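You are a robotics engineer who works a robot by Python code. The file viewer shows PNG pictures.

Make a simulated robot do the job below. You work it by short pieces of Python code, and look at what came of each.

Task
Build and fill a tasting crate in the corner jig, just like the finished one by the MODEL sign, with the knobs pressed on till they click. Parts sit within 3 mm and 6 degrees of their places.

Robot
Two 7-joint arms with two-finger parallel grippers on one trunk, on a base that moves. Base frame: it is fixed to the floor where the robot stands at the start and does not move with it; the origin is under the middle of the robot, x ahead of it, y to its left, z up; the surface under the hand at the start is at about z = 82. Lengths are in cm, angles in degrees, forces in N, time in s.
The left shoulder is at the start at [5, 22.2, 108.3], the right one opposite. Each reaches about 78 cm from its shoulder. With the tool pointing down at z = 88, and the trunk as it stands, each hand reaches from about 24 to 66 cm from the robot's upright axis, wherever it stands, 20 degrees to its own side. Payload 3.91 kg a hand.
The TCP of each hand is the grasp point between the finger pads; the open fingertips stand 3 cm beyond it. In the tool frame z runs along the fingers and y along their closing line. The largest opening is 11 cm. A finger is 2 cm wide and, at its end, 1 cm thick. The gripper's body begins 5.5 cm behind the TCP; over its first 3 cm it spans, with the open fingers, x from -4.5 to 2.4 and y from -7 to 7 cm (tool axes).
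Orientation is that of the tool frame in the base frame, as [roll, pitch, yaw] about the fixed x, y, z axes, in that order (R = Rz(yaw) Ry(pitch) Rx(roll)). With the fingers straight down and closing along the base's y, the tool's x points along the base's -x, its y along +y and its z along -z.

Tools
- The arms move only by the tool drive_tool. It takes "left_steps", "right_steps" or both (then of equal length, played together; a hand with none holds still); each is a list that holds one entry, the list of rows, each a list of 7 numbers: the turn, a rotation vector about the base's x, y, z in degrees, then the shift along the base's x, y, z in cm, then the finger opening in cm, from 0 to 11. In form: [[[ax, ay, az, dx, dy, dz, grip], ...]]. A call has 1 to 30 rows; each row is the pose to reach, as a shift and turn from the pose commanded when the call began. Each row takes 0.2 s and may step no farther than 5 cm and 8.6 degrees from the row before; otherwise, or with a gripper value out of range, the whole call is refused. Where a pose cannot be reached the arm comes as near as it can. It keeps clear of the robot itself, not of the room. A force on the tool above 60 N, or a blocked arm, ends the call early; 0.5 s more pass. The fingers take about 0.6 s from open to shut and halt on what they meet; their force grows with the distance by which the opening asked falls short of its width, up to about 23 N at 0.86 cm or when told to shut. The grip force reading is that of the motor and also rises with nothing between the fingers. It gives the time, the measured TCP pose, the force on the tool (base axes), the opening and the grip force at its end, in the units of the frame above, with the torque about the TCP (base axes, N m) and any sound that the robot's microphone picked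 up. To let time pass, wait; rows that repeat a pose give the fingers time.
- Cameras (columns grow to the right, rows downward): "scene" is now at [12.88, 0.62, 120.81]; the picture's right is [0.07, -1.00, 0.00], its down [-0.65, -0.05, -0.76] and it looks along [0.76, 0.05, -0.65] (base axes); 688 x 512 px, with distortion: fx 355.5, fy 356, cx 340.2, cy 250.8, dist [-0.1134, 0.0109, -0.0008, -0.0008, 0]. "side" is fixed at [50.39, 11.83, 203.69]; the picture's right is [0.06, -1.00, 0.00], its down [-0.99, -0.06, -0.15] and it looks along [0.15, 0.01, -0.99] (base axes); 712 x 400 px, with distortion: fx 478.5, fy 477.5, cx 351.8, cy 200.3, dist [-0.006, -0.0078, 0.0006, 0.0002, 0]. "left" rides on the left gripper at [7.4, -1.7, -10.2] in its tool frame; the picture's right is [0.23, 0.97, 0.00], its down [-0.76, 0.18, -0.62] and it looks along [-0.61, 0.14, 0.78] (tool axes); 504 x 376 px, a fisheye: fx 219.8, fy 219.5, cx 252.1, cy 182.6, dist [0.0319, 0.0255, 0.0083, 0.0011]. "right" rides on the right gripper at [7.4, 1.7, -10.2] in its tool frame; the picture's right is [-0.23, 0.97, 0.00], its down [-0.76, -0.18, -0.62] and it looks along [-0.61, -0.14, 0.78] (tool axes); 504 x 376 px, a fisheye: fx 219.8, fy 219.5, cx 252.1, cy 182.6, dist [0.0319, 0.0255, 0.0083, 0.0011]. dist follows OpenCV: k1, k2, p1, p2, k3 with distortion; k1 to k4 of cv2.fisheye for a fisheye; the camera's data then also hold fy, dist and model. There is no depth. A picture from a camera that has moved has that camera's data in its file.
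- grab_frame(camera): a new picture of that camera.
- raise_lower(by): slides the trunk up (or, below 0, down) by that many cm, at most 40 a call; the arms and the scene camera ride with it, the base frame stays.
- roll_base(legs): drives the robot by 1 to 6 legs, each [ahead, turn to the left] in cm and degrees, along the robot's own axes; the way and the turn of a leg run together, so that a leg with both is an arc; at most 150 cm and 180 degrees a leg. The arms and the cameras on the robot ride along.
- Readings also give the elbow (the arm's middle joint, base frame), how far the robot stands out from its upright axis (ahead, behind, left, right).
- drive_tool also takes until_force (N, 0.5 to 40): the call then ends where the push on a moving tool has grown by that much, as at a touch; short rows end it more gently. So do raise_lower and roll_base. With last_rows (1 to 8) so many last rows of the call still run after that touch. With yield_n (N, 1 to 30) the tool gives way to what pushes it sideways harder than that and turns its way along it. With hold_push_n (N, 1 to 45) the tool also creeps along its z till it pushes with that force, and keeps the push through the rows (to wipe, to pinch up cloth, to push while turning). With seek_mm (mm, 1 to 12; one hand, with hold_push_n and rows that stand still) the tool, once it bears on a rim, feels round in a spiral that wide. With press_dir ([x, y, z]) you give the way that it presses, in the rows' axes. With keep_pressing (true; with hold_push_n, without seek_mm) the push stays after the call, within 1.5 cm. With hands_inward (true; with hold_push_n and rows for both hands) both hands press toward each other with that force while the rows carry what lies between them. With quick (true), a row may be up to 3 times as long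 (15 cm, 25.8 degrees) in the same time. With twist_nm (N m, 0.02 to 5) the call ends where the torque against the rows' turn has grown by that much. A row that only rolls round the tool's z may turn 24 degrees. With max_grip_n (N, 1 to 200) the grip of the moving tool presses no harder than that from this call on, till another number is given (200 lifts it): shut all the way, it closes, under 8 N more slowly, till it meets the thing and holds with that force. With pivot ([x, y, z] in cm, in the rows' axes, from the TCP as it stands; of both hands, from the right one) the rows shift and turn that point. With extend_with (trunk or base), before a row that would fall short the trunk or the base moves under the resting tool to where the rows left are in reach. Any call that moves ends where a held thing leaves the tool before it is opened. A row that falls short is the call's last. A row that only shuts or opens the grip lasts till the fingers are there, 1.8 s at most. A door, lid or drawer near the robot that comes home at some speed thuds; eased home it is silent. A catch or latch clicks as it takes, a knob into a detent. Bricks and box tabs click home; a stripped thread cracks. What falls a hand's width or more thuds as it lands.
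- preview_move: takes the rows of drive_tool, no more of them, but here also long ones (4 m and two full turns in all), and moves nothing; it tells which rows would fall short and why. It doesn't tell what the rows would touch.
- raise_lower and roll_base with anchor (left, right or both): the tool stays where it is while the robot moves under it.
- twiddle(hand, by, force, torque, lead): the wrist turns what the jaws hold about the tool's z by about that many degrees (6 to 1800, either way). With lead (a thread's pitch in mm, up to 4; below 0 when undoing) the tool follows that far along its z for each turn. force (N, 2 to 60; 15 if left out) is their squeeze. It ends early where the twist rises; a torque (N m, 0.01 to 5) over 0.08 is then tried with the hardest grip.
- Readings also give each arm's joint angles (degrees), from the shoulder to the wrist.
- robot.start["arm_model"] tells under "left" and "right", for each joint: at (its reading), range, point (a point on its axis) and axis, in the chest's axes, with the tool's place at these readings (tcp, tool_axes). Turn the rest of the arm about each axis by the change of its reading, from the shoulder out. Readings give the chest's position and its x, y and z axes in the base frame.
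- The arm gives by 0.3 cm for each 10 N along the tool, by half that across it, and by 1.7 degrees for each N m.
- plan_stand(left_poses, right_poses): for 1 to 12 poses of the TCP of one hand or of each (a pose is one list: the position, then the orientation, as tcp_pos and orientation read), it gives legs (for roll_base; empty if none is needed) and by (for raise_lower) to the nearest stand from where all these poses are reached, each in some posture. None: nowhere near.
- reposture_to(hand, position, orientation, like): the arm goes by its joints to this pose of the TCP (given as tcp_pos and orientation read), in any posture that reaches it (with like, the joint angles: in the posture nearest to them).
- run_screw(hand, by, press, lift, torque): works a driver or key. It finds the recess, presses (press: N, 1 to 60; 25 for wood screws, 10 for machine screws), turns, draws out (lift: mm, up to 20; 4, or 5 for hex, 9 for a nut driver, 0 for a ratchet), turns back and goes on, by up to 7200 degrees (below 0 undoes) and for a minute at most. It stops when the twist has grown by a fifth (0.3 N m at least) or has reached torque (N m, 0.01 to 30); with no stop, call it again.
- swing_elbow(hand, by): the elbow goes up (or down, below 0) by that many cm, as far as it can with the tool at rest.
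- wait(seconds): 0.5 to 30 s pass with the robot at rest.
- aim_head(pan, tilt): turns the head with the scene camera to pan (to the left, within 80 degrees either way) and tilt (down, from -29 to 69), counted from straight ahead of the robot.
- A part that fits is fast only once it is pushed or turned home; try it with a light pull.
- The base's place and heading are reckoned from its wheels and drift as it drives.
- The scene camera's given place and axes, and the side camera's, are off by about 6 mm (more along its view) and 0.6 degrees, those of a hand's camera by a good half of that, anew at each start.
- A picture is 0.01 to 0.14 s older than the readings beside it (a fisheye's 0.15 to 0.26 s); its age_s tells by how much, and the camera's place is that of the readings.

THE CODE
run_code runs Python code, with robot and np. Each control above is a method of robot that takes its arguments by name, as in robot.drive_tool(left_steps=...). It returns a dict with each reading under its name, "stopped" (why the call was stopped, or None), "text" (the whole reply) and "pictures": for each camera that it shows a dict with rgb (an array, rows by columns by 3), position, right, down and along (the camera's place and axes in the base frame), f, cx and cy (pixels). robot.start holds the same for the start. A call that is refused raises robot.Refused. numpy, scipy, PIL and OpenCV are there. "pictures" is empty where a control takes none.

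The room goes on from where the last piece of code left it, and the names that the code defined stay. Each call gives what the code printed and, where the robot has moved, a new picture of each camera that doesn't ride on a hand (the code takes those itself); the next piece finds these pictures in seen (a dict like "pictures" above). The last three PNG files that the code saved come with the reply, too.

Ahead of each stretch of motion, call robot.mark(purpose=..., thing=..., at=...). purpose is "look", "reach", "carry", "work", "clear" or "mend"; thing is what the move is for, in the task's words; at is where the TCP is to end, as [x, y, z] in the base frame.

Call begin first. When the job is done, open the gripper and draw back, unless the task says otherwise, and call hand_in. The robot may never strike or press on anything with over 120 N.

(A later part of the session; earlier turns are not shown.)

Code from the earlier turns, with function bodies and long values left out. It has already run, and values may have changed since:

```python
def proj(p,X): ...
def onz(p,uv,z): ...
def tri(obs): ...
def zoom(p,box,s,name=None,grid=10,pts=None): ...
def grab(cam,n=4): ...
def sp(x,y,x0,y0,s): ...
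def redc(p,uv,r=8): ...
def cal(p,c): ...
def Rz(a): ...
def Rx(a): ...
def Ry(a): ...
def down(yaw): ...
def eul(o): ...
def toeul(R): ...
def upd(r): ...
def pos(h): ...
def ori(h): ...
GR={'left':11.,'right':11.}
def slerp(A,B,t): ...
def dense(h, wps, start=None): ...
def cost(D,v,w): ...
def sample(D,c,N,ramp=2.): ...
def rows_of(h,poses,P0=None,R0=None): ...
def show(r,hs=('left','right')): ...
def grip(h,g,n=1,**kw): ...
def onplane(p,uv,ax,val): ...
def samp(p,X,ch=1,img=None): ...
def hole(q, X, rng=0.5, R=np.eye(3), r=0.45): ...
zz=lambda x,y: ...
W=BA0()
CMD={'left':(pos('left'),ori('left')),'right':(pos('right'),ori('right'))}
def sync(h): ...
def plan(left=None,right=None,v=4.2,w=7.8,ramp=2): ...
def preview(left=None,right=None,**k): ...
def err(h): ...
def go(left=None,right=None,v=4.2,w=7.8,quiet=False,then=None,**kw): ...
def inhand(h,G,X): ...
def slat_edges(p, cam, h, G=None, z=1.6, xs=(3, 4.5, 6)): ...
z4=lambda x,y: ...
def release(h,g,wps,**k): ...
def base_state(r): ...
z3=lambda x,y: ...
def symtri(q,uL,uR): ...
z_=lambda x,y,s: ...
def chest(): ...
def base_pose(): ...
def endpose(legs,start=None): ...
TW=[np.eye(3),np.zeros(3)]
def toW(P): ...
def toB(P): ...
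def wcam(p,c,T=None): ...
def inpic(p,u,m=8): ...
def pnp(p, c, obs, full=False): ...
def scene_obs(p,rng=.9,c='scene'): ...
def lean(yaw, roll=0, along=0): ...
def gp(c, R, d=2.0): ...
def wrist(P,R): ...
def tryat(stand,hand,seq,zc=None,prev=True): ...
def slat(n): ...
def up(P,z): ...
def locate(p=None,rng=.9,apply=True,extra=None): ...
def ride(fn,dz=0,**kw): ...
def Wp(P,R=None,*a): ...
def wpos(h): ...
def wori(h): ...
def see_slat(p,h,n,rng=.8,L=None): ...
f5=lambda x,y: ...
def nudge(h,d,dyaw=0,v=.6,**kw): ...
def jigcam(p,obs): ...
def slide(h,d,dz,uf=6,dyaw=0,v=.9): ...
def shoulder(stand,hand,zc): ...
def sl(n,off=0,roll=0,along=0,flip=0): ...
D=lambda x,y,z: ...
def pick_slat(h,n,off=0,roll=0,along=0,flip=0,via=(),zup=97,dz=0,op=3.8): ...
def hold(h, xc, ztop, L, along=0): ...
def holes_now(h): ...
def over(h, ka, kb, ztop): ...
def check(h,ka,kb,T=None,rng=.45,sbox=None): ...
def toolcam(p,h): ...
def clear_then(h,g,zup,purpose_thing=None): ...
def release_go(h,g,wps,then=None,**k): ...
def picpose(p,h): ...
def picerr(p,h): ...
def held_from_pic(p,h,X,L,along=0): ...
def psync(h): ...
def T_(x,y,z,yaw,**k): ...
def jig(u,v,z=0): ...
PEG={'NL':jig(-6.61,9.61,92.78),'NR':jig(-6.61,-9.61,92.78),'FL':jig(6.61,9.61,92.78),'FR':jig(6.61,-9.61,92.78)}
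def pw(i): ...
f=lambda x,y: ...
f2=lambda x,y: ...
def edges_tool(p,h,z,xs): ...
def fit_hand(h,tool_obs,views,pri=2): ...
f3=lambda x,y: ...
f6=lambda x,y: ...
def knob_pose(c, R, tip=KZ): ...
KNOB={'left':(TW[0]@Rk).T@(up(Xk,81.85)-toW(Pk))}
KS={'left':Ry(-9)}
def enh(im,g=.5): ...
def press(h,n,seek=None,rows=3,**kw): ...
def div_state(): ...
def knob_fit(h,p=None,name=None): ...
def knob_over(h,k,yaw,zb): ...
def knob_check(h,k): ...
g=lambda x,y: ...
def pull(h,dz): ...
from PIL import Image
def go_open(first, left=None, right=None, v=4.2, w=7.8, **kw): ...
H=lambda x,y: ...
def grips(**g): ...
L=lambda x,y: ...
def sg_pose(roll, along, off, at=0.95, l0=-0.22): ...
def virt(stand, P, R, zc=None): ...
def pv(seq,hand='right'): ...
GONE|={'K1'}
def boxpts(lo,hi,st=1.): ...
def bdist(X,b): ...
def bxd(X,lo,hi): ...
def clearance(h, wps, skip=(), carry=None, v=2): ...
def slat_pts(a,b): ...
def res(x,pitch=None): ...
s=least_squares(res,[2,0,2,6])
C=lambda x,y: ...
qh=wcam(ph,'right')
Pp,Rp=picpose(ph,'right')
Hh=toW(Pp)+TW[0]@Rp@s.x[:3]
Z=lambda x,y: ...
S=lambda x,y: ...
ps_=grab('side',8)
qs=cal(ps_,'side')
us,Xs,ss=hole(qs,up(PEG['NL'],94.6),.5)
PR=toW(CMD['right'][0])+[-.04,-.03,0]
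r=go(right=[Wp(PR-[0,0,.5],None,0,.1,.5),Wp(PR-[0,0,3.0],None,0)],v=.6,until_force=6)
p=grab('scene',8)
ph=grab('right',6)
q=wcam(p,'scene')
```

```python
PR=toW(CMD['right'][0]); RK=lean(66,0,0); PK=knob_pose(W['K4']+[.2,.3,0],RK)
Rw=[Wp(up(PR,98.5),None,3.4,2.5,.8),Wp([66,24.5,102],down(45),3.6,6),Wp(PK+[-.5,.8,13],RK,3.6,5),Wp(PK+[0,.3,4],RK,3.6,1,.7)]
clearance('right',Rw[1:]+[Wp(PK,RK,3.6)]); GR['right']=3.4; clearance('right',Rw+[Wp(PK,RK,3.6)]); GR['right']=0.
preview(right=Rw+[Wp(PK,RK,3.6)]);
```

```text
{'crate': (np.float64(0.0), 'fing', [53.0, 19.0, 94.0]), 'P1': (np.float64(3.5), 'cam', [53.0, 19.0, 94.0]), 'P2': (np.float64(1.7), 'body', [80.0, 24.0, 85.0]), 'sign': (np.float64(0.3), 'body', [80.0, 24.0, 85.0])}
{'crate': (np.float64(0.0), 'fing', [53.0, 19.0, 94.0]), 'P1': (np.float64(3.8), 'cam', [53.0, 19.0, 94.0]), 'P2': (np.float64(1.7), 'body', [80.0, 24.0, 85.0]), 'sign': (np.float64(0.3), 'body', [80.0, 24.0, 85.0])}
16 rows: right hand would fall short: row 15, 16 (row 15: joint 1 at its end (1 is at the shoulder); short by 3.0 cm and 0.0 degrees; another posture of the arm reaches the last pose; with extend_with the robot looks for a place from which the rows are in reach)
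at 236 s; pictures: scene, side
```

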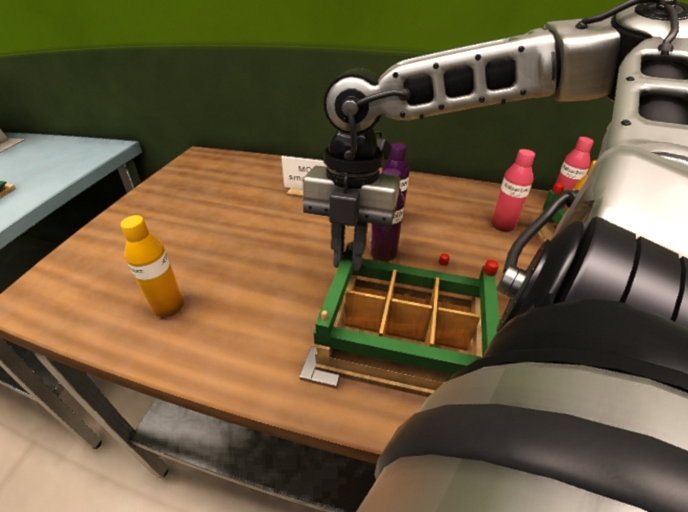

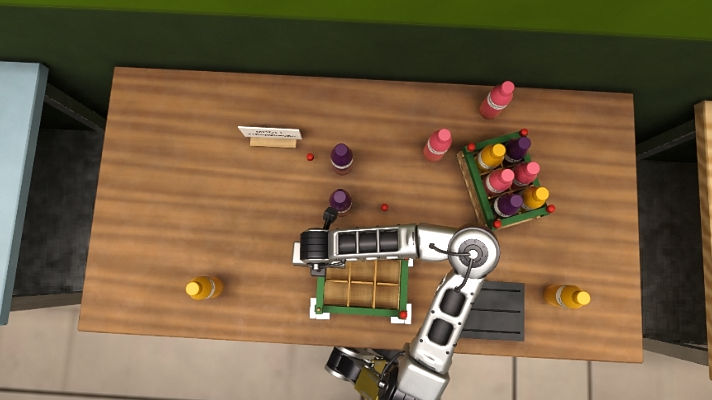

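```python
def pvw(seq,hand='right'):
    rows=[(toB(P),TW[0].T@R,3) for P,R in seq]; t=robot.preview_move(**{hand+'_steps':[rows_of(hand,rows,*CMD[hand])]})['text']; print('   ',t[:230]); return t
U=(up(PR,98.5),lean(0,0,5)); K4p=[([66,24.5,102],down(45)),(PK+[-.5,.8,13],RK),(PK,RK)]
for y3 in(-60,-90,180+20,160):
    R3=down(y3); P3=knob_pose(W['K3'],R3); Rm=down(y3/2 if y3<0 else y3/2)
    for peg in('FL','NL'):
        print(y3,peg); yp=0 if y3<0 else 90
        pvw([U,([60,9,103],Rm),(P3+[0,0,12],R3),(P3,R3),(P3+[0,0,12],R3),([58,10,101],Rm),(up(PEG[peg],99),down(yp)),(up(PEG[peg],95.3),down(yp)),(up(PEG[peg],100),down(yp))]+K4p)
print('direct, other routes')
for via in([([68,14,103.5],down(45))],[([78,8,103.5],down(45)),([78,20,103.5],RK)],[([58,28,97],down(45)),([70,29,95],RK)]):
    pvw([U]+via+K4p[1:])
```

```text
-60 FL
    every row is in reach
-60 NL
    every row is in reach
-90 FL
    every row is in reach
-90 NL
    every row is in reach
200 FL
    right hand would fall short: row 3, 5 (row 3: joint 2, 7 at its end (1 is at the shoulder); short by 0.1 cm and 7.0 degrees; another posture of the arm reaches the last pose; with extend_with the robot looks for a place from which
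200 NL
    right hand would fall short: row 3, 5, 12 (row 3: joint 2, 7 at its end (1 is at the shoulder); short by 0.1 cm and 7.0 degrees; another posture of the arm reaches the last pose; with extend_with the robot looks for a place from w
160 FL
    every row is in reach
160 NL
    every row is in reach
direct, other routes
    every row is in reach
    every row is in reach
    every row is in reach
at 236 s; pictures: scene, side
```

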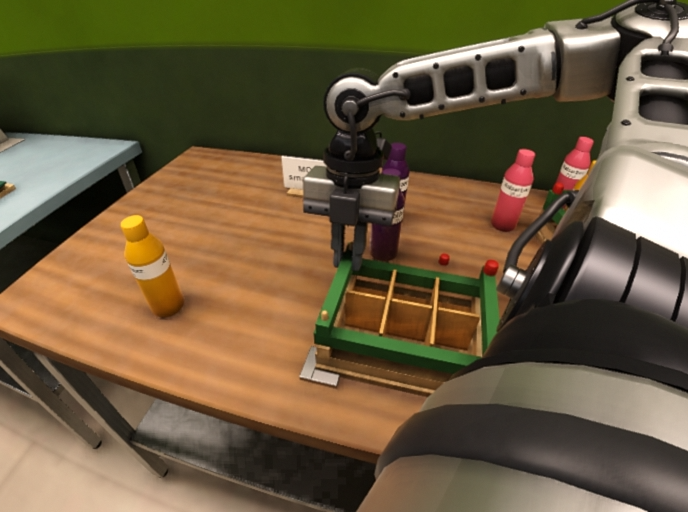

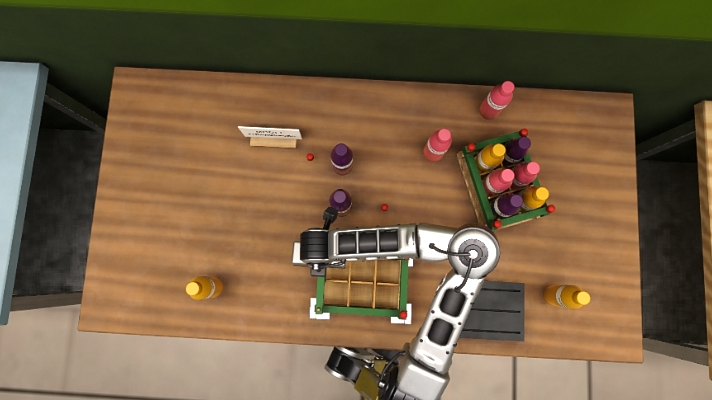

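```python
pvw([U]+K4p)
R3=down(-60); P3=knob_pose(W['K3']+[.2,.25,0],R3)
Rw=[Wp(up(PR,98.5),None,3.4,2.5,.8),Wp([59,9,100.5],down(-35),3.6,5),Wp(P3+[-1,0,12],R3,3.6,5),Wp(P3+[0,0,4],R3,3.6,1,.7)]
GR['right']=3.4; clearance('right',Rw+[Wp(P3,R3,3.6)]); preview(right=Rw+[Wp(P3,R3,3.6)])
back=[Wp(P3,R3,3.6,.1),Wp(P3+[-1,0,14],R3,3.6,4),Wp(up(PEG['NL'],100),down(0),3.6,2),Wp(up(PEG['NL'],95.3),down(0),3.6,.1)]
k4=[Wp(up(PEG['NL'],100),down(0),3.6,2),Wp([66,24.5,102],down(45),3.6,6),Wp(PK+[-.5,.8,13],RK,3.6,5),Wp(PK,RK,3.6,1,.7)]
preview(right=Rw+back); preview(right=Rw+back+k4); GR['right']=0.
```

```text
every row is in reach
{'crate': (np.float64(0.0), 'fing', [53.0, 19.0, 94.0]), 'P1': (np.float64(2.3), 'body', [68.0, 5.0, 87.0]), 'P2': (np.float64(4.5), 'body', [68.0, 5.0, 87.0])}
14 rows: every row is in reach
26 rows: every row is in reach
40 rows: every row is in reach
at 236 s; pictures: scene, side
```

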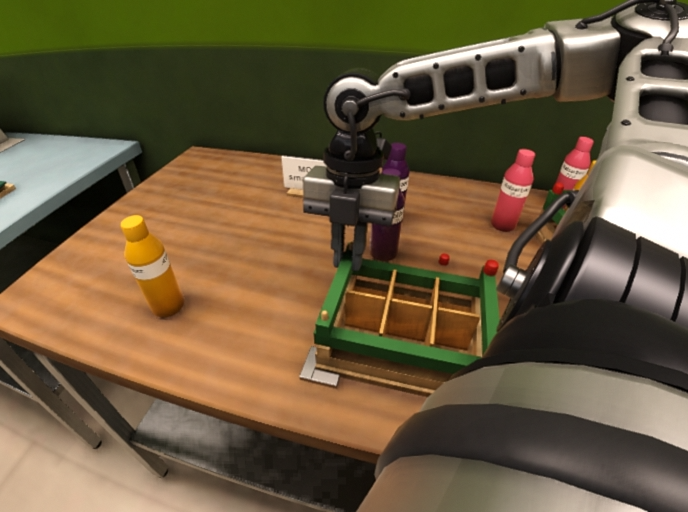

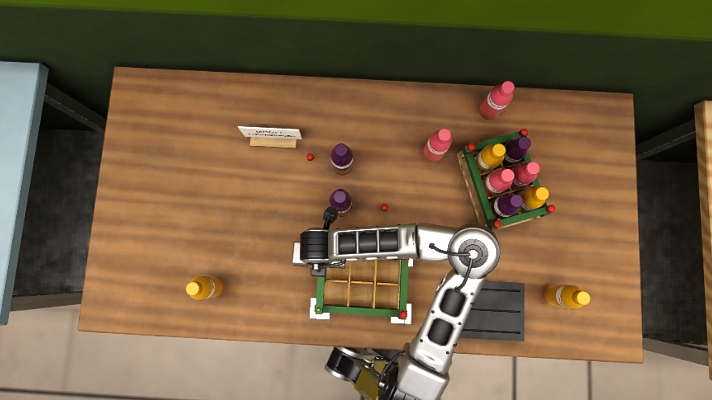

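```python
robot.mark(purpose='reach',thing='knob',at=list(toB(P3)))
r=go_open({'right':3.2},right=Rw)
ph=grab('right',6); qh=wcam(ph,'right'); u=proj(qh,W['K3'])[0]; u2=redc(ph,redc(ph,u,18),14); K=onz(qh,u2,82.65)[0]; print('K3',K,W['K3'],picerr(ph,'right'))
zoom(ph,(int(u[0])-70,int(u[1])-60,int(u[0])+70,int(u[1])+80),5,'a.png',20,[u,u2])
p=grab('scene',8); q=wcam(p,'scene'); zoom(p,(290,210,410,370),7,'b.png',20,proj(q,[up(PEG['NL'],91.8),up(PEG['FL'],91.8),PEG['NL'],PEG['FL']]));
```

```text
t 240.1 stopped: None
  right [67.69, 4.55, 89.51] [-179.9, 0.0, -60.2] F [-0.8, -0.5, 0.5] T [-0.02, 0.0, 0.01] w 3.6 0.1 q [25.8, 120.3, -60.5, 104.0, -66.7, 56.0, 113.5] el [51.83, -14.25, 123.91]
  >> right joints allow a turn about the tool's z of: [120.0, -290.0] | stops so far: 1
  err right [ 0.04 -0.1   0.26] [ 0.05 -0.09 -0.17]
K3 [67.59  4.5  82.65] [67.37  4.34 82.65] (array([ 0.12, -0.2 ,  0.24]), array([-0.01, -0.08, -0.13]))
at 240 s; pictures: scene, side, a.png, b.png
```

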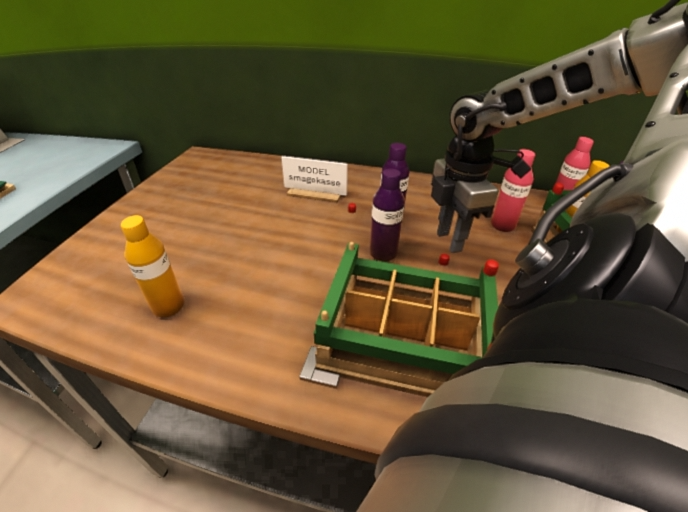

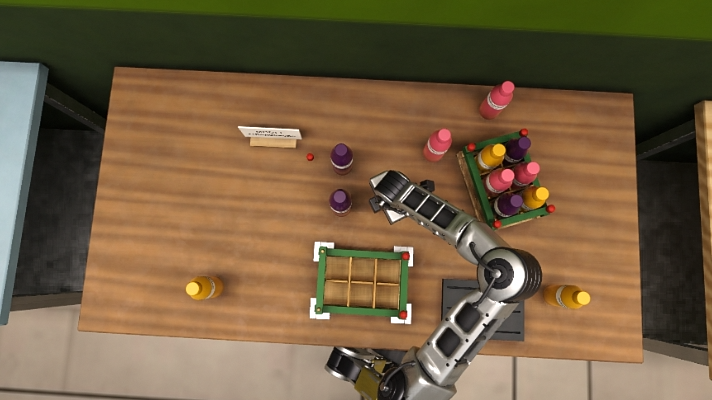

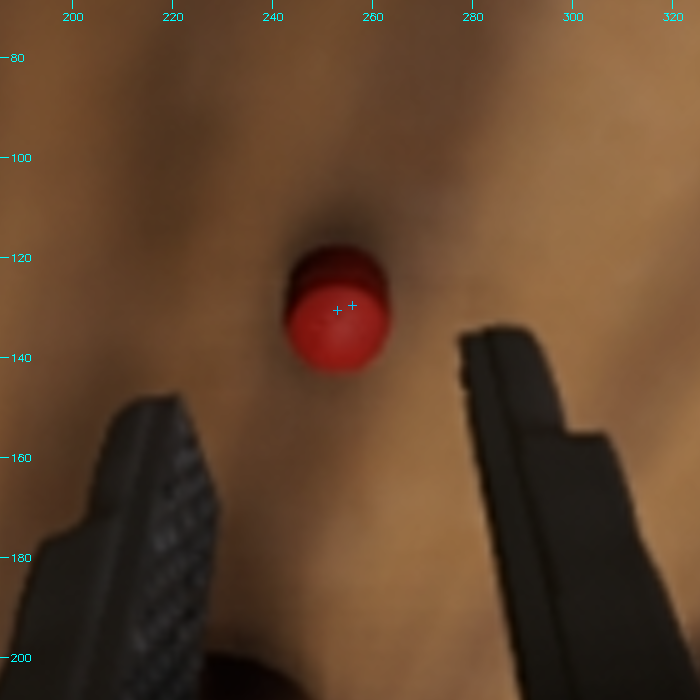

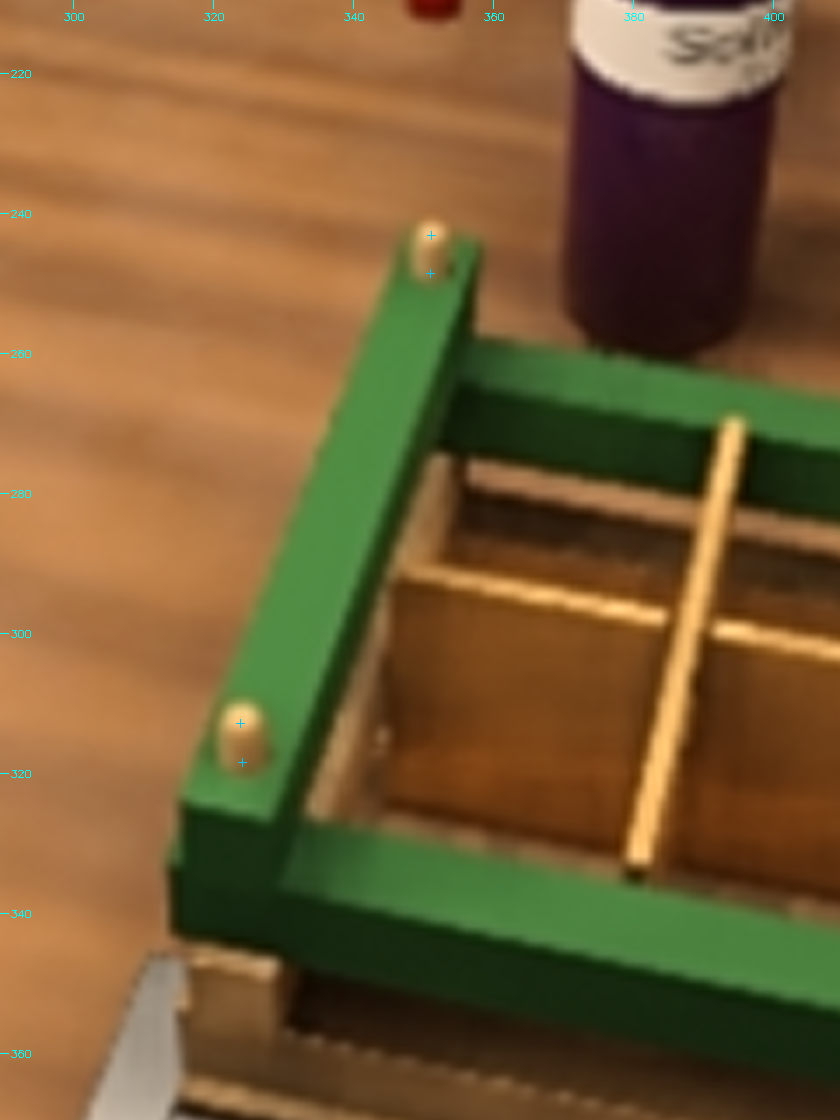

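```python
e=picerr(ph,'right')[0]; Pg=knob_pose(K,R3)-e*.75-[0,0,.1]
r=go(right=[Wp(Pg+[0,0,2.5],R3,3.6,.5),Wp(Pg,R3,3.3)],v=1.0,then={'right':0})
ph=grab('right',6); zz=picpose(ph,'right')[0][2]; print(toW(picpose(ph,'right')[0]))
KS['right']=np.eye(3); KNOB['right']=np.array([0,0,zz+.15-81.85]); KNOB['right']=knob_fit('right',ph,'c.png'); print(KNOB)
```

```text
t 242.4 stopped: None
  right [67.7, 4.51, 85.04] [-179.9, -0.1, -60.1] F [-0.1, 0.3, 1.1] T [0.0, -0.02, 0.02] w 1.71 23.0 q [22.9, 115.6, -63.0, 102.9, -70.2, 50.3, 115.6] el [53.15, -12.7, 121.9]
  >> right joints allow a turn about the tool's z of: [130.0, -290.0] | stops so far: 1
  err right [ 0.12 -0.2   0.07] [-0.04 -0.14 -0.07]
[67.6   4.61 85.21]
knob shift in hand [-0.3  -0.11] res [-0.2   0.2   1.22 -1.31]
{'left': array([-0.21,  0.  ,  3.51]), 'right': array([-0.3 ,  0.  ,  3.51])}
at 242 s; pictures: scene, side, c.png
```

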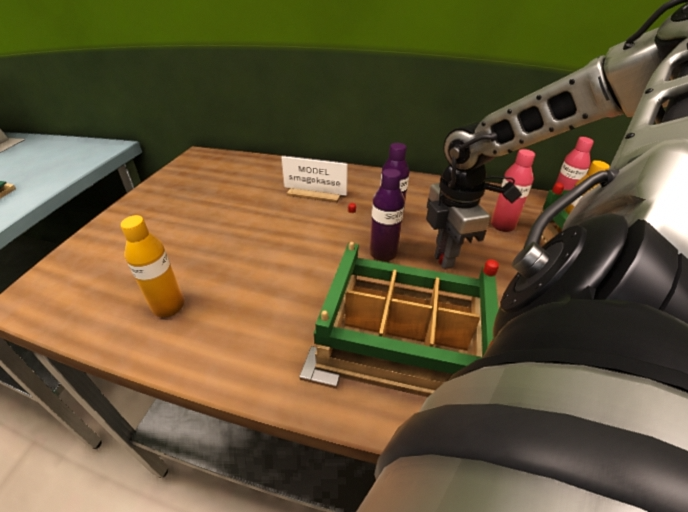

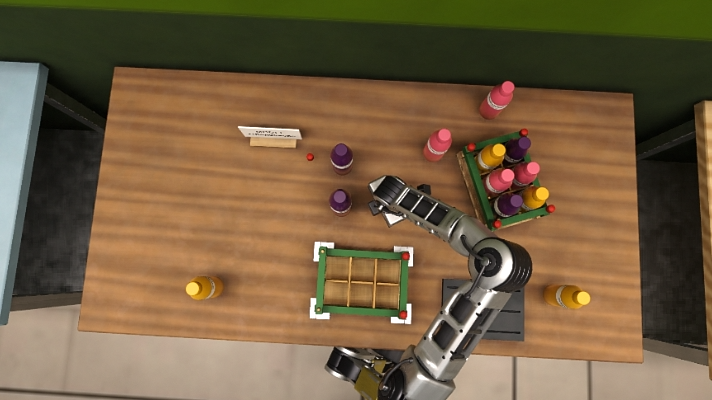

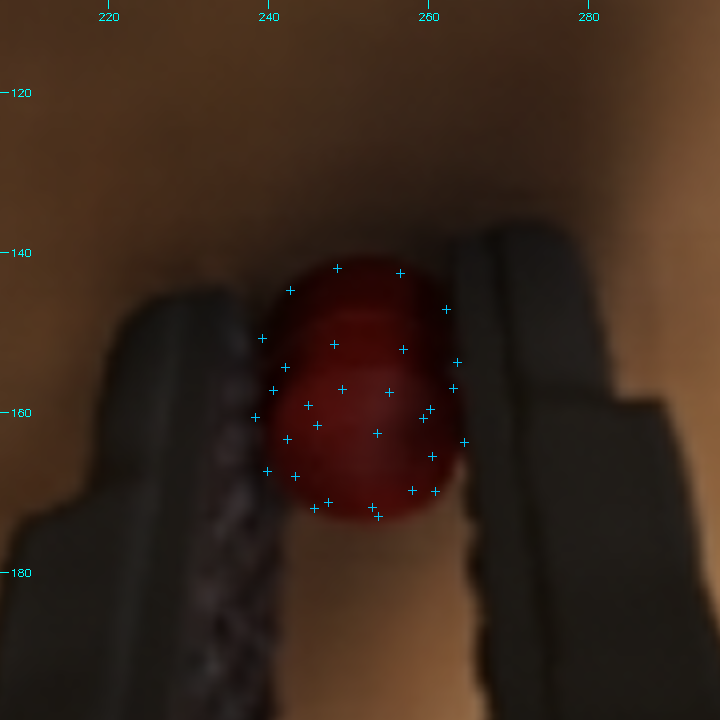

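```python
GONE.add('K3'); PR=toW(CMD['right'][0])
Pk,Rk=knob_over('right','NL',0,93.55); Pk=Pk+[.1,.38,0]
Rw=[Wp(up(PR,89),None,0,1,.7),Wp([65,5,100],down(-50),0,5),Wp(up(Pk,99.3)+[3,-2,0],Rk,0,2.5),Wp(Pk,Rk,0,1,.6)]
clearance('right',Rw); rr=preview(right=Rw)
if 'every row' in rr['text']:
    robot.mark(purpose='carry',thing='knob',at=list(toB(Pk)))
    r=go(right=Rw); B=knob_check('right','NL')
    Image.fromarray(enh(zoom(B['right'],(205,95,305,195),9,None,10),.5)).save('b.png')
```

```text
{'P1': (np.float64(2.3), 'body', [68.0, 5.0, 86.0]), 'P2': (np.float64(4.6), 'body', [68.0, 5.0, 86.0]), 'crate': (np.float64(0.6), 'fing', [42.0, 19.0, 97.0])}
14 rows: every row is in reach
t 245.7 stopped: None
  right [42.23, 19.01, 97.23] [180.0, -0.1, -0.5] F [0.1, 0.5, 0.5] T [-0.01, -0.02, 0.01] w 1.71 23.0 q [-6.1, 123.7, 7.7, 140.7, -67.1, 65.1, 118.6] el [52.92, -5.36, 127.52]
  >> right joints allow a turn about the tool's z of: [60.0, -290.0] | stops so far: 1
  err right [ 0.06 -0.11  0.17] [-0.   -0.1  -0.47]
knob bottom - peg (by pose) [0.28 0.32 0.89] (array([ 0.18, -0.07,  0.12]), array([ 0.03, -0.14, -0.29]))
at 246 s; pictures: scene, side, a.png, b.png
```

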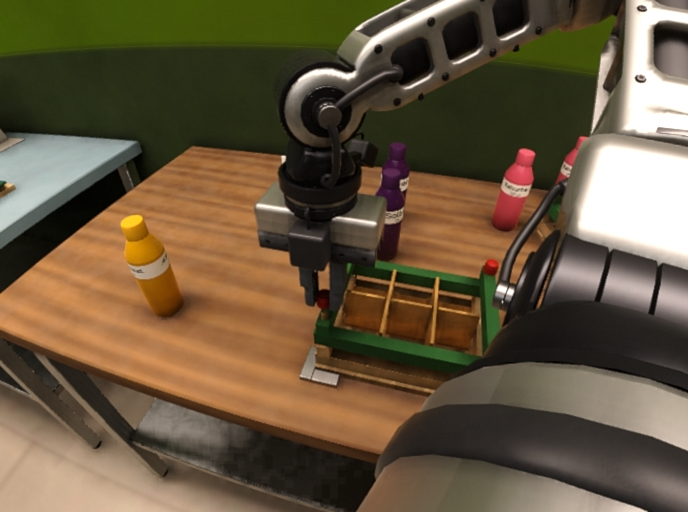

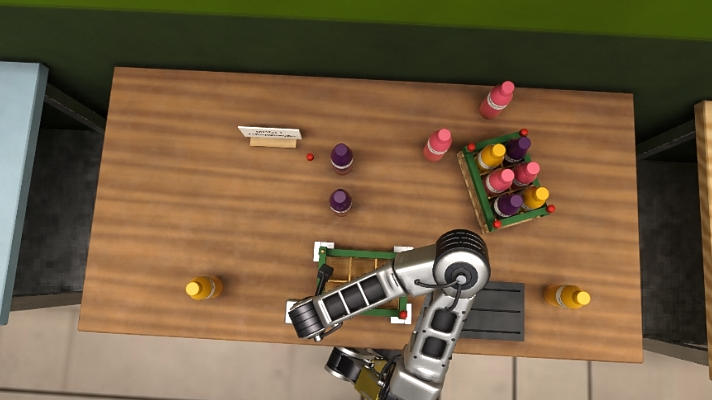

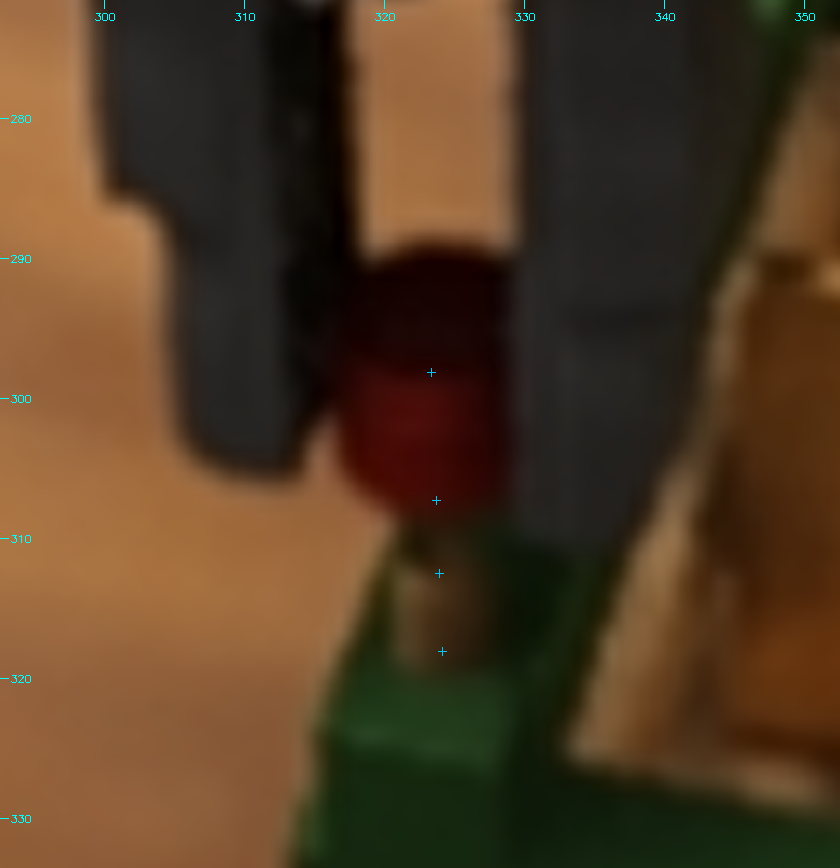

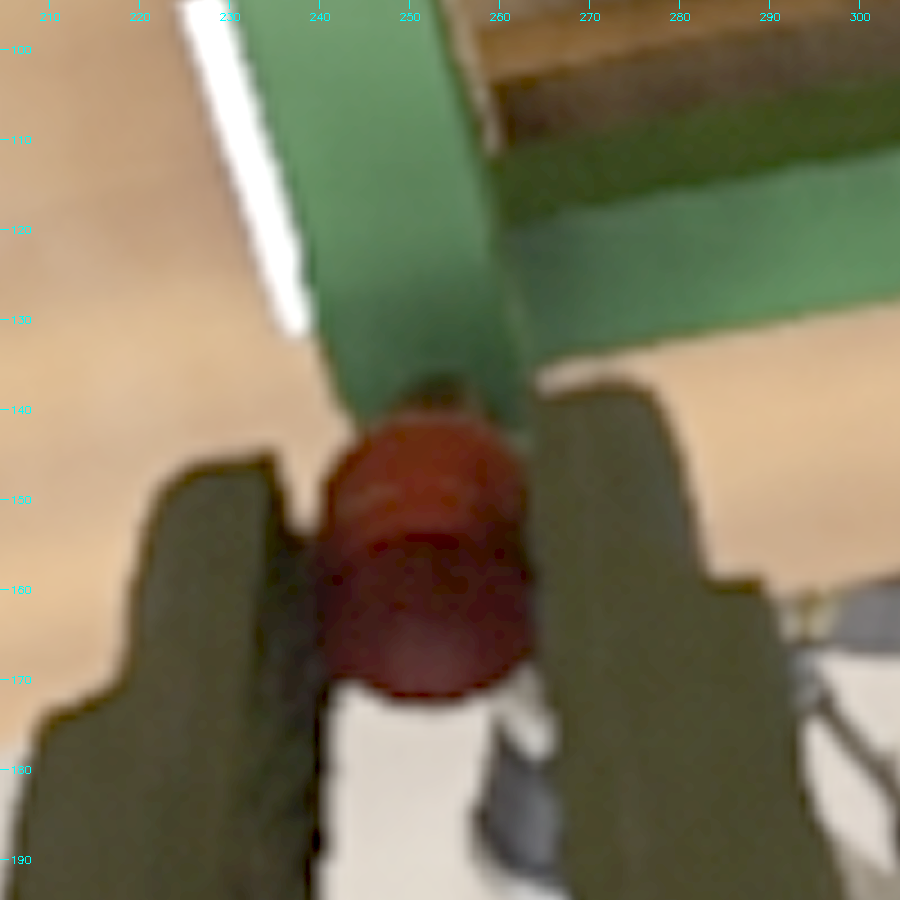

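```python
qh=wcam(B['right'],'right'); Pp,Rp=picpose(B['right'],'right'); Kb=toW(Pp)+TW[0]@Rp@KNOB['right']; print('knob',Kb,'tcp',toW(Pp))
L=lambda x,y: sp(x,y,205,95,9)
for dz in(0,-.15):
  for n,u in dict(hole_edge=(437,374),out=(280,150),out2=(335,400),inn=(470,100),inn2=(522,330)).items(): print(n,onz(qh,L(*u),91.8+dz))
  for n,u in dict(lg_in=(700,188),lg_out=(700,338)).items(): print(n,onz(qh,L(*u),89.6+dz))
print('knob front edge',onz(qh,L(415,410),Kb[2]))
q=wcam(B['scene'],'scene'); u0=proj(q,PEG['NL'])[0].astype(int); S=lambda x,y: sp(x,y,u0[0]-30,u0[1]-40,14)
print('scene knob bottom near edge',onz(q,S(428,520),Kb[2]+.15),'top far edge',onz(q,S(432,243),Kb[2]+.15+1.5),'left',onz(q,S(333,420),Kb[2]+.5))
Image.fromarray(enh(zoom(B['scene'],(u0[0]-30,u0[1]-40,u0[0]+30,u0[1]+22),14,None,10),.5)).save('a.png')
```

```text
knob [41.97 18.99 93.67] tcp [42.26 18.99 97.18]
hole_edge [[42.32 18.9  91.8 ]]
out [[44.63 19.66 91.8 ]]
out2 [[42.28 19.82 91.8 ]]
inn [[44.68 18.07 91.8 ]]
inn2 [[42.56 18.1  91.8 ]]
lg_in [[42.62 16.28 89.6 ]]
lg_out [[41.06 16.54 89.6 ]]
hole_edge [[42.24 18.92 91.65]]
out [[44.58 19.69 91.65]]
out2 [[42.2  19.85 91.65]]
inn [[44.63 18.07 91.65]]
inn2 [[42.49 18.11 91.65]]
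lg_in [[42.56 16.27 89.45]]
lg_out [[40.99 16.54 89.45]]
knob front edge [[42.96 18.92 93.67]]
scene knob bottom near edge [[41.35 18.63 93.82]] top far edge [[42.89 19.02 95.32]] left [[41.86 19.57 94.17]]
at 246 s; pictures: a.png
```

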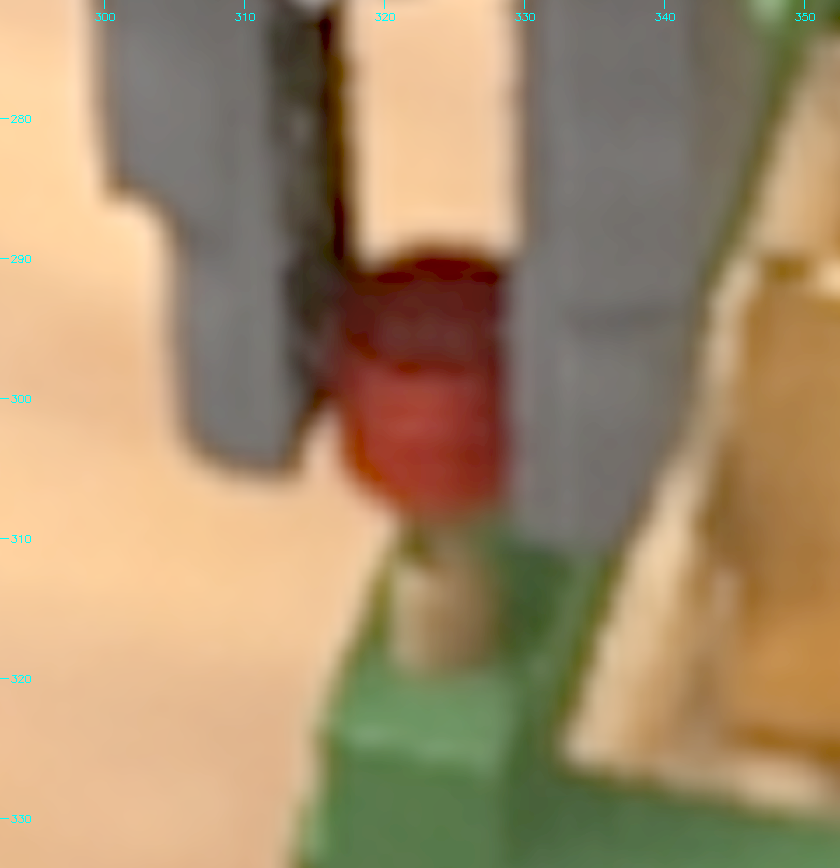

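```python
PR=toW(CMD['right'][0])+[-.28,-.04,0]
r=go(right=[Wp(PR-[0,0,.4],None,0,.1,.6),Wp(PR-[0,0,1.75],None,0)],v=.3,until_force=5)
B=knob_check('right','NL')
Image.fromarray(enh(zoom(B['right'],(205,95,305,195),9,None,10),.5)).save('b.png'); Image.fromarray(enh(zoom(B['scene'],(u0[0]-30,u0[1]-40,u0[0]+30,u0[1]+22),14,None,10),.5)).save('a.png')
```

```text
t 248.1 stopped: None
  right [41.92, 18.97, 95.33] [180.0, -0.1, -0.5] F [-0.3, -0.3, 0.4] T [-0.01, -0.02, 0.0] w 1.71 22.7 q [-10.1, 124.2, 7.3, 141.9, -71.0, 61.5, 121.3] el [53.6, -3.98, 127.5]
  >> right joints allow a turn about the tool's z of: [60.0, -300.0] | stops so far: 1
  err right [ 0.03 -0.11  0.02] [-0.   -0.1  -0.47]
knob bottom - peg (by pose) [-0.22  0.25 -1.02] (array([-0.05, -0.09, -0.03]), array([-0.03, -0.1 , -0.44]))
at 248 s; pictures: scene, side, b.png, a.png
```

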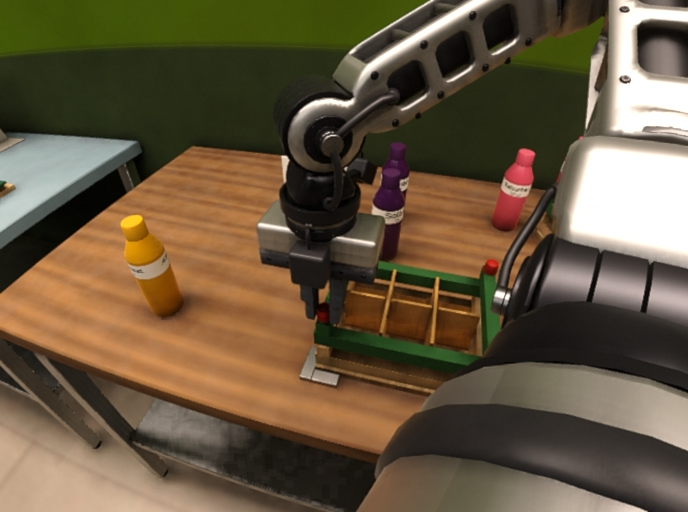

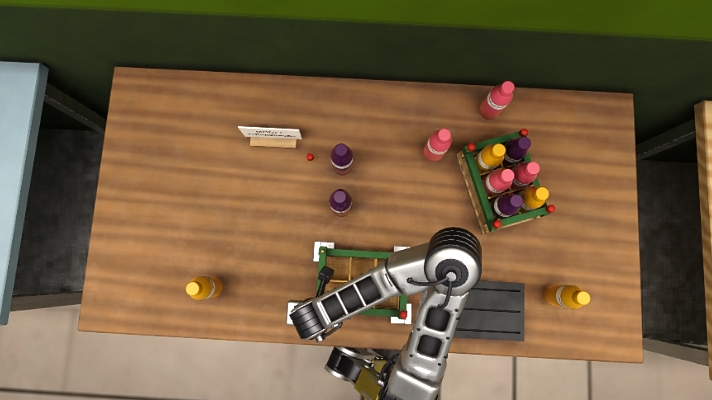

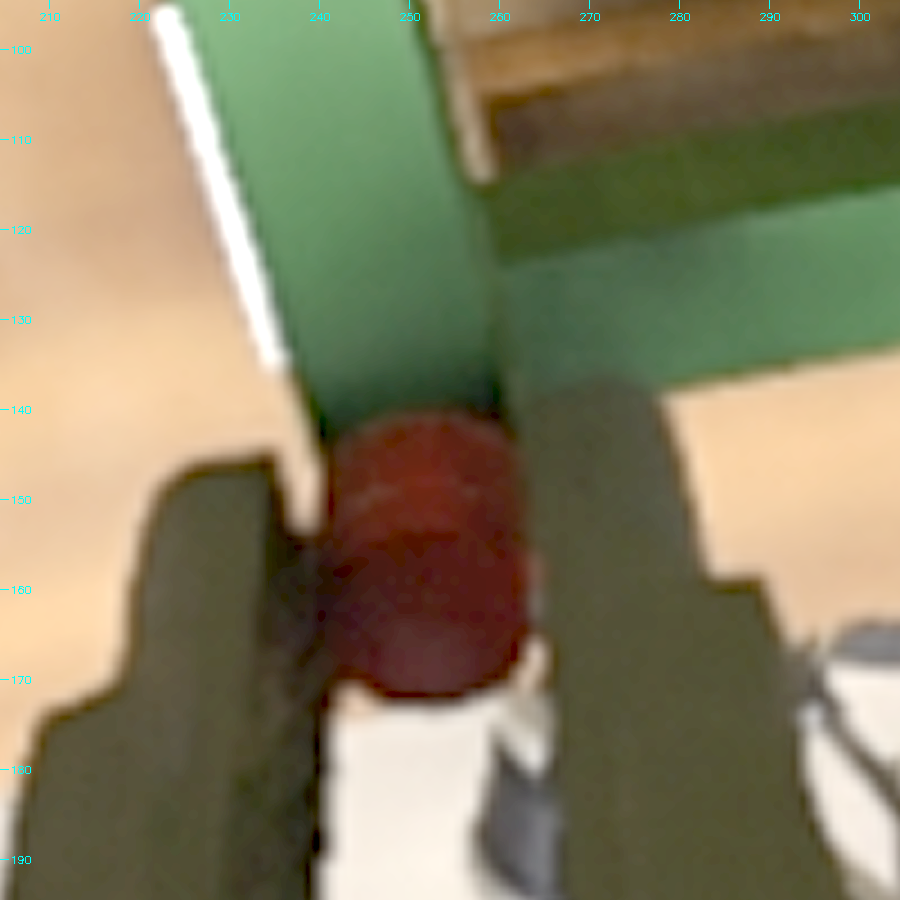

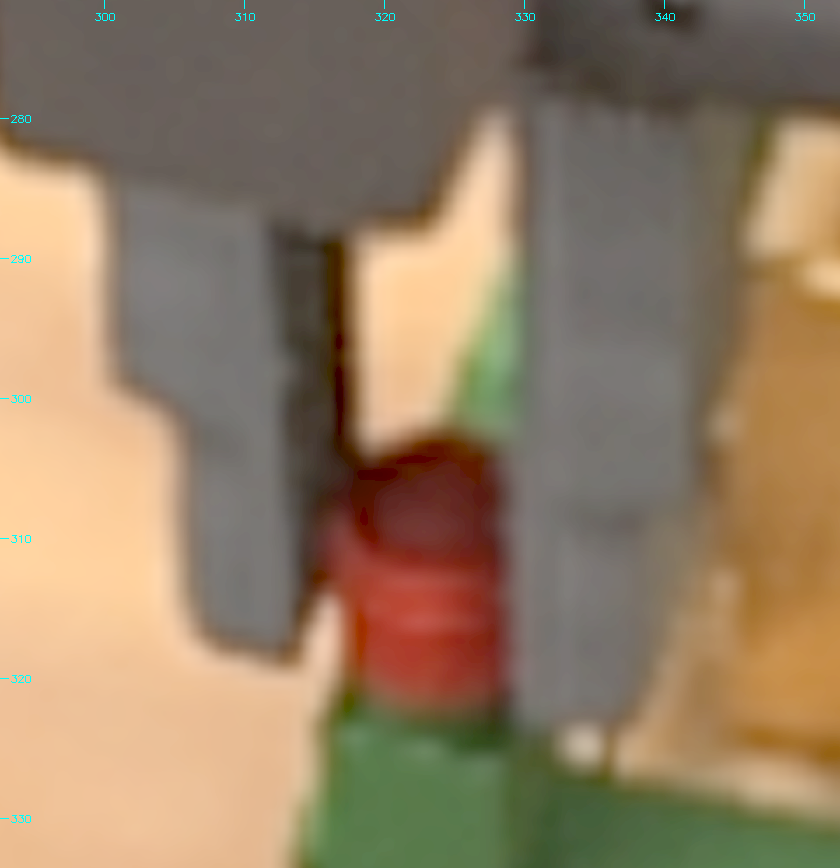

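```python
robot.mark(purpose='work',thing='knob',at=list(CMD['right'][0]-[0,0,.4]))
def press_knob(h,dz,n=6,uf=20):
    r=upd(robot.drive_tool(**{h+'_steps':[[[0,0,0,0,0,-dz*(i+1)/n,0] for i in range(n)]]},until_force=uf)); show(r,[h])
    if r['stopped']: psync(h)
    else: CMD[h]=(CMD[h][0]-[0,0,dz],CMD[h][1])
    return r
r=press_knob('right',.9)
B=knob_check('right','NL')
Image.fromarray(enh(zoom(B['right'],(205,95,305,195),9,None,10),.5)).save('b.png'); Image.fromarray(enh(zoom(B['scene'],(u0[0]-30,u0[1]-40,u0[0]+30,u0[1]+22),14,None,10),.5)).save('a.png')
```

```text
t 249.6 stopped: None
  right [41.87, 18.98, 95.01] [-179.9, -0.5, -0.2] F [1.4, -2.5, 10.8] T [-0.08, -0.02, 0.03] w 1.71 23.0 q [-11.1, 124.4, 7.2, 142.0, -72.2, 60.7, 121.8] el [53.47, -3.73, 127.72]
  >> right joints allow a turn about the tool's z of: [60.0, -300.0] | heard: snap | stops so far: 1
knob bottom - peg (by pose) [-0.09  0.27 -1.4 ] (array([ 0.07, -0.08,  0.48]), array([ 0.08, -0.4 , -0.21]))
at 250 s; pictures: scene, side, b.png, a.png
```

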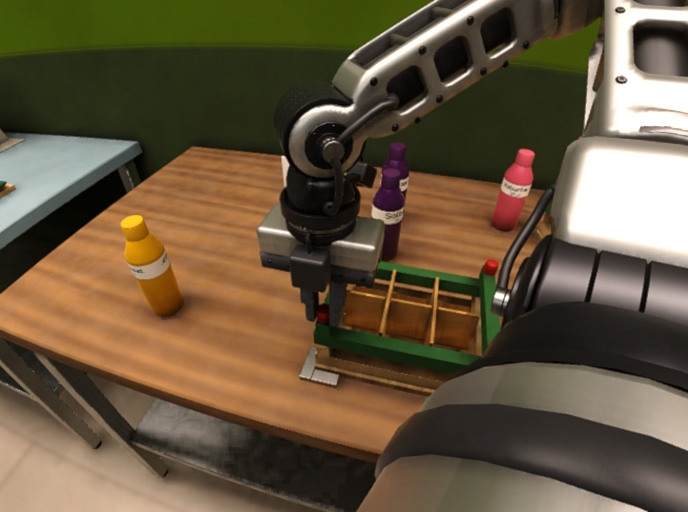

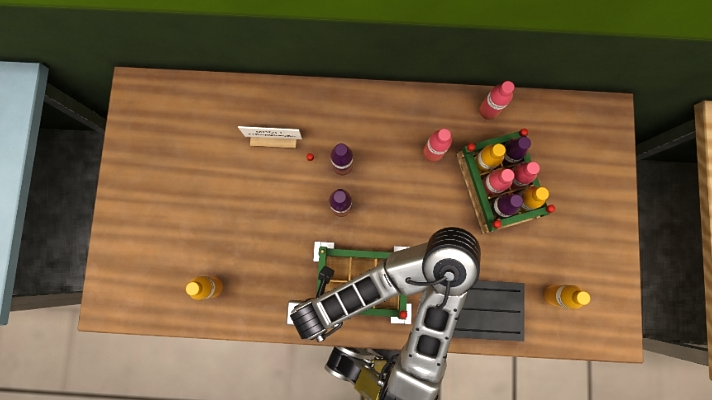

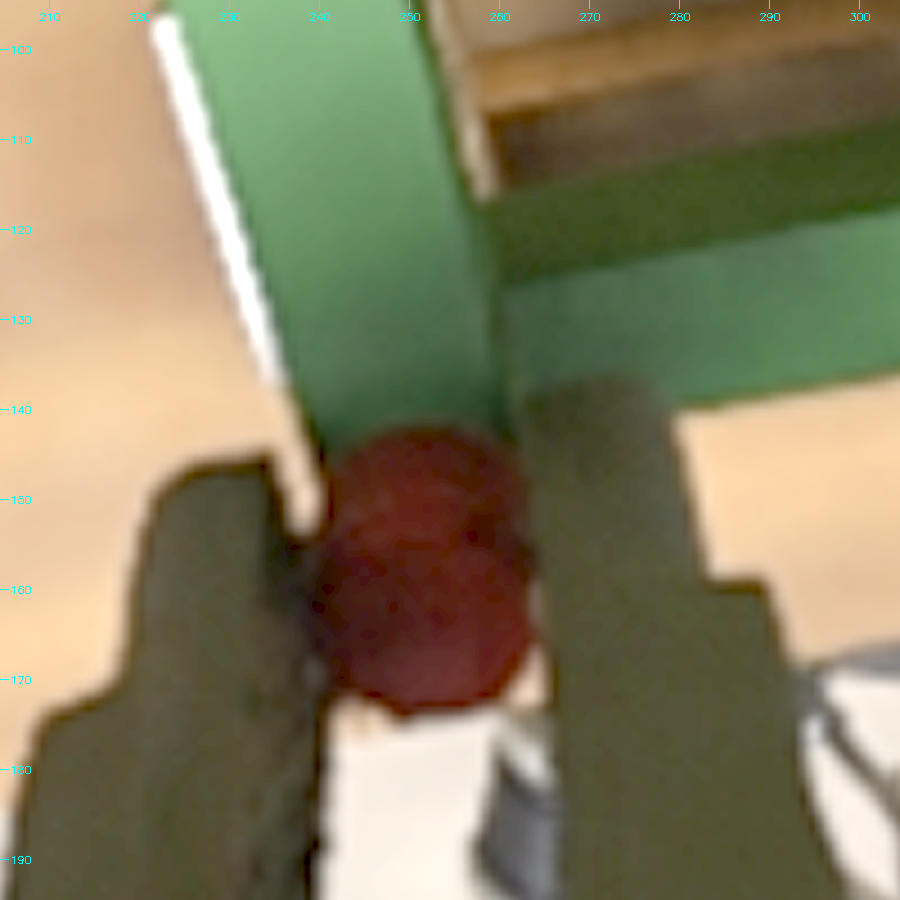

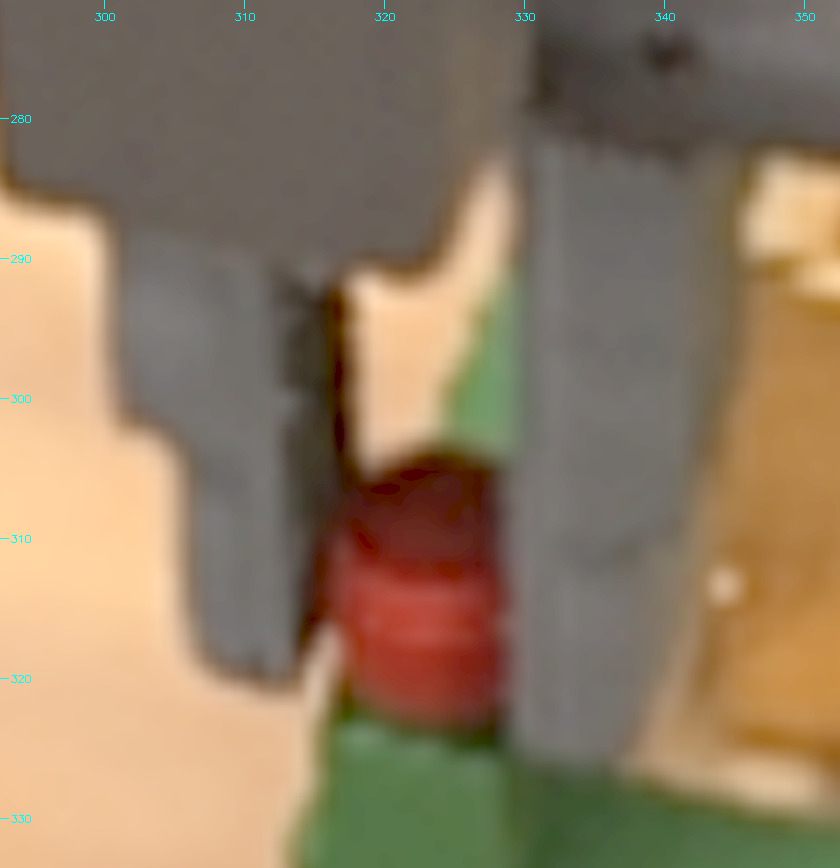

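```python
r=pull('right',.68)
PR=toW(CMD['right'][0]); RK=down(64); PK=knob_pose(W['K4']+[.2,.25,0],RK)
Rw=[Wp(up(PR,100),None,3.4,2.5,.8),Wp([66,24.5,102],down(45),3.6,6),Wp(PK+[-.5,.8,13],RK,3.6,5),Wp(PK+[0,.3,4],RK,3.6,1,.7)]
preview(right=Rw+[Wp(PK,RK,3.6)]); preview(right=Rw+[Wp(PK,RK,3.6)],v=2.5);
```

```text
t 250.9 stopped: None
  right [41.86, 18.89, 95.07] [-179.9, -0.2, -0.3] F [-0.1, -0.1, -3.0] T [0.01, 0.04, 0.08] w 1.71 23.4 q [-10.4, 124.2, 7.0, 142.0, -71.7, 61.1, 121.4] el [53.19, -3.9, 127.87]
  >> right joints allow a turn about the tool's z of: [60.0, -300.0] | stops so far: 1
['left_force: [0.4, 0.1, -0.1]', 'left_mean force: [-0.25, 0.2, -0.02]', 'left_grip_force: 0.1', 'right_force: [-0.1, -0.1, -3.0]', 'right_mean force: [0.3, -0.51, -3.36]', 'right_grip_force: 23.4']
17 rows: right hand would fall short: row 15, 16, 17 (row 15: joint 1 at its end (1 is at the shoulder); short by 0.3 cm and 0.0 degrees; another posture of the arm reaches the last pose; with extend_with the robot looks for a place from which the rows are in reach)
26 rows: right hand would fall short: row 24, 25, 26 (row 24: joint 1 at its end (1 is at the shoulder); short by 1.7 cm and 0.0 degrees; another posture of the arm reaches the last pose; with extend_with the robot looks for a place from which the rows are in reach)
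at 251 s; pictures: scene, side
```

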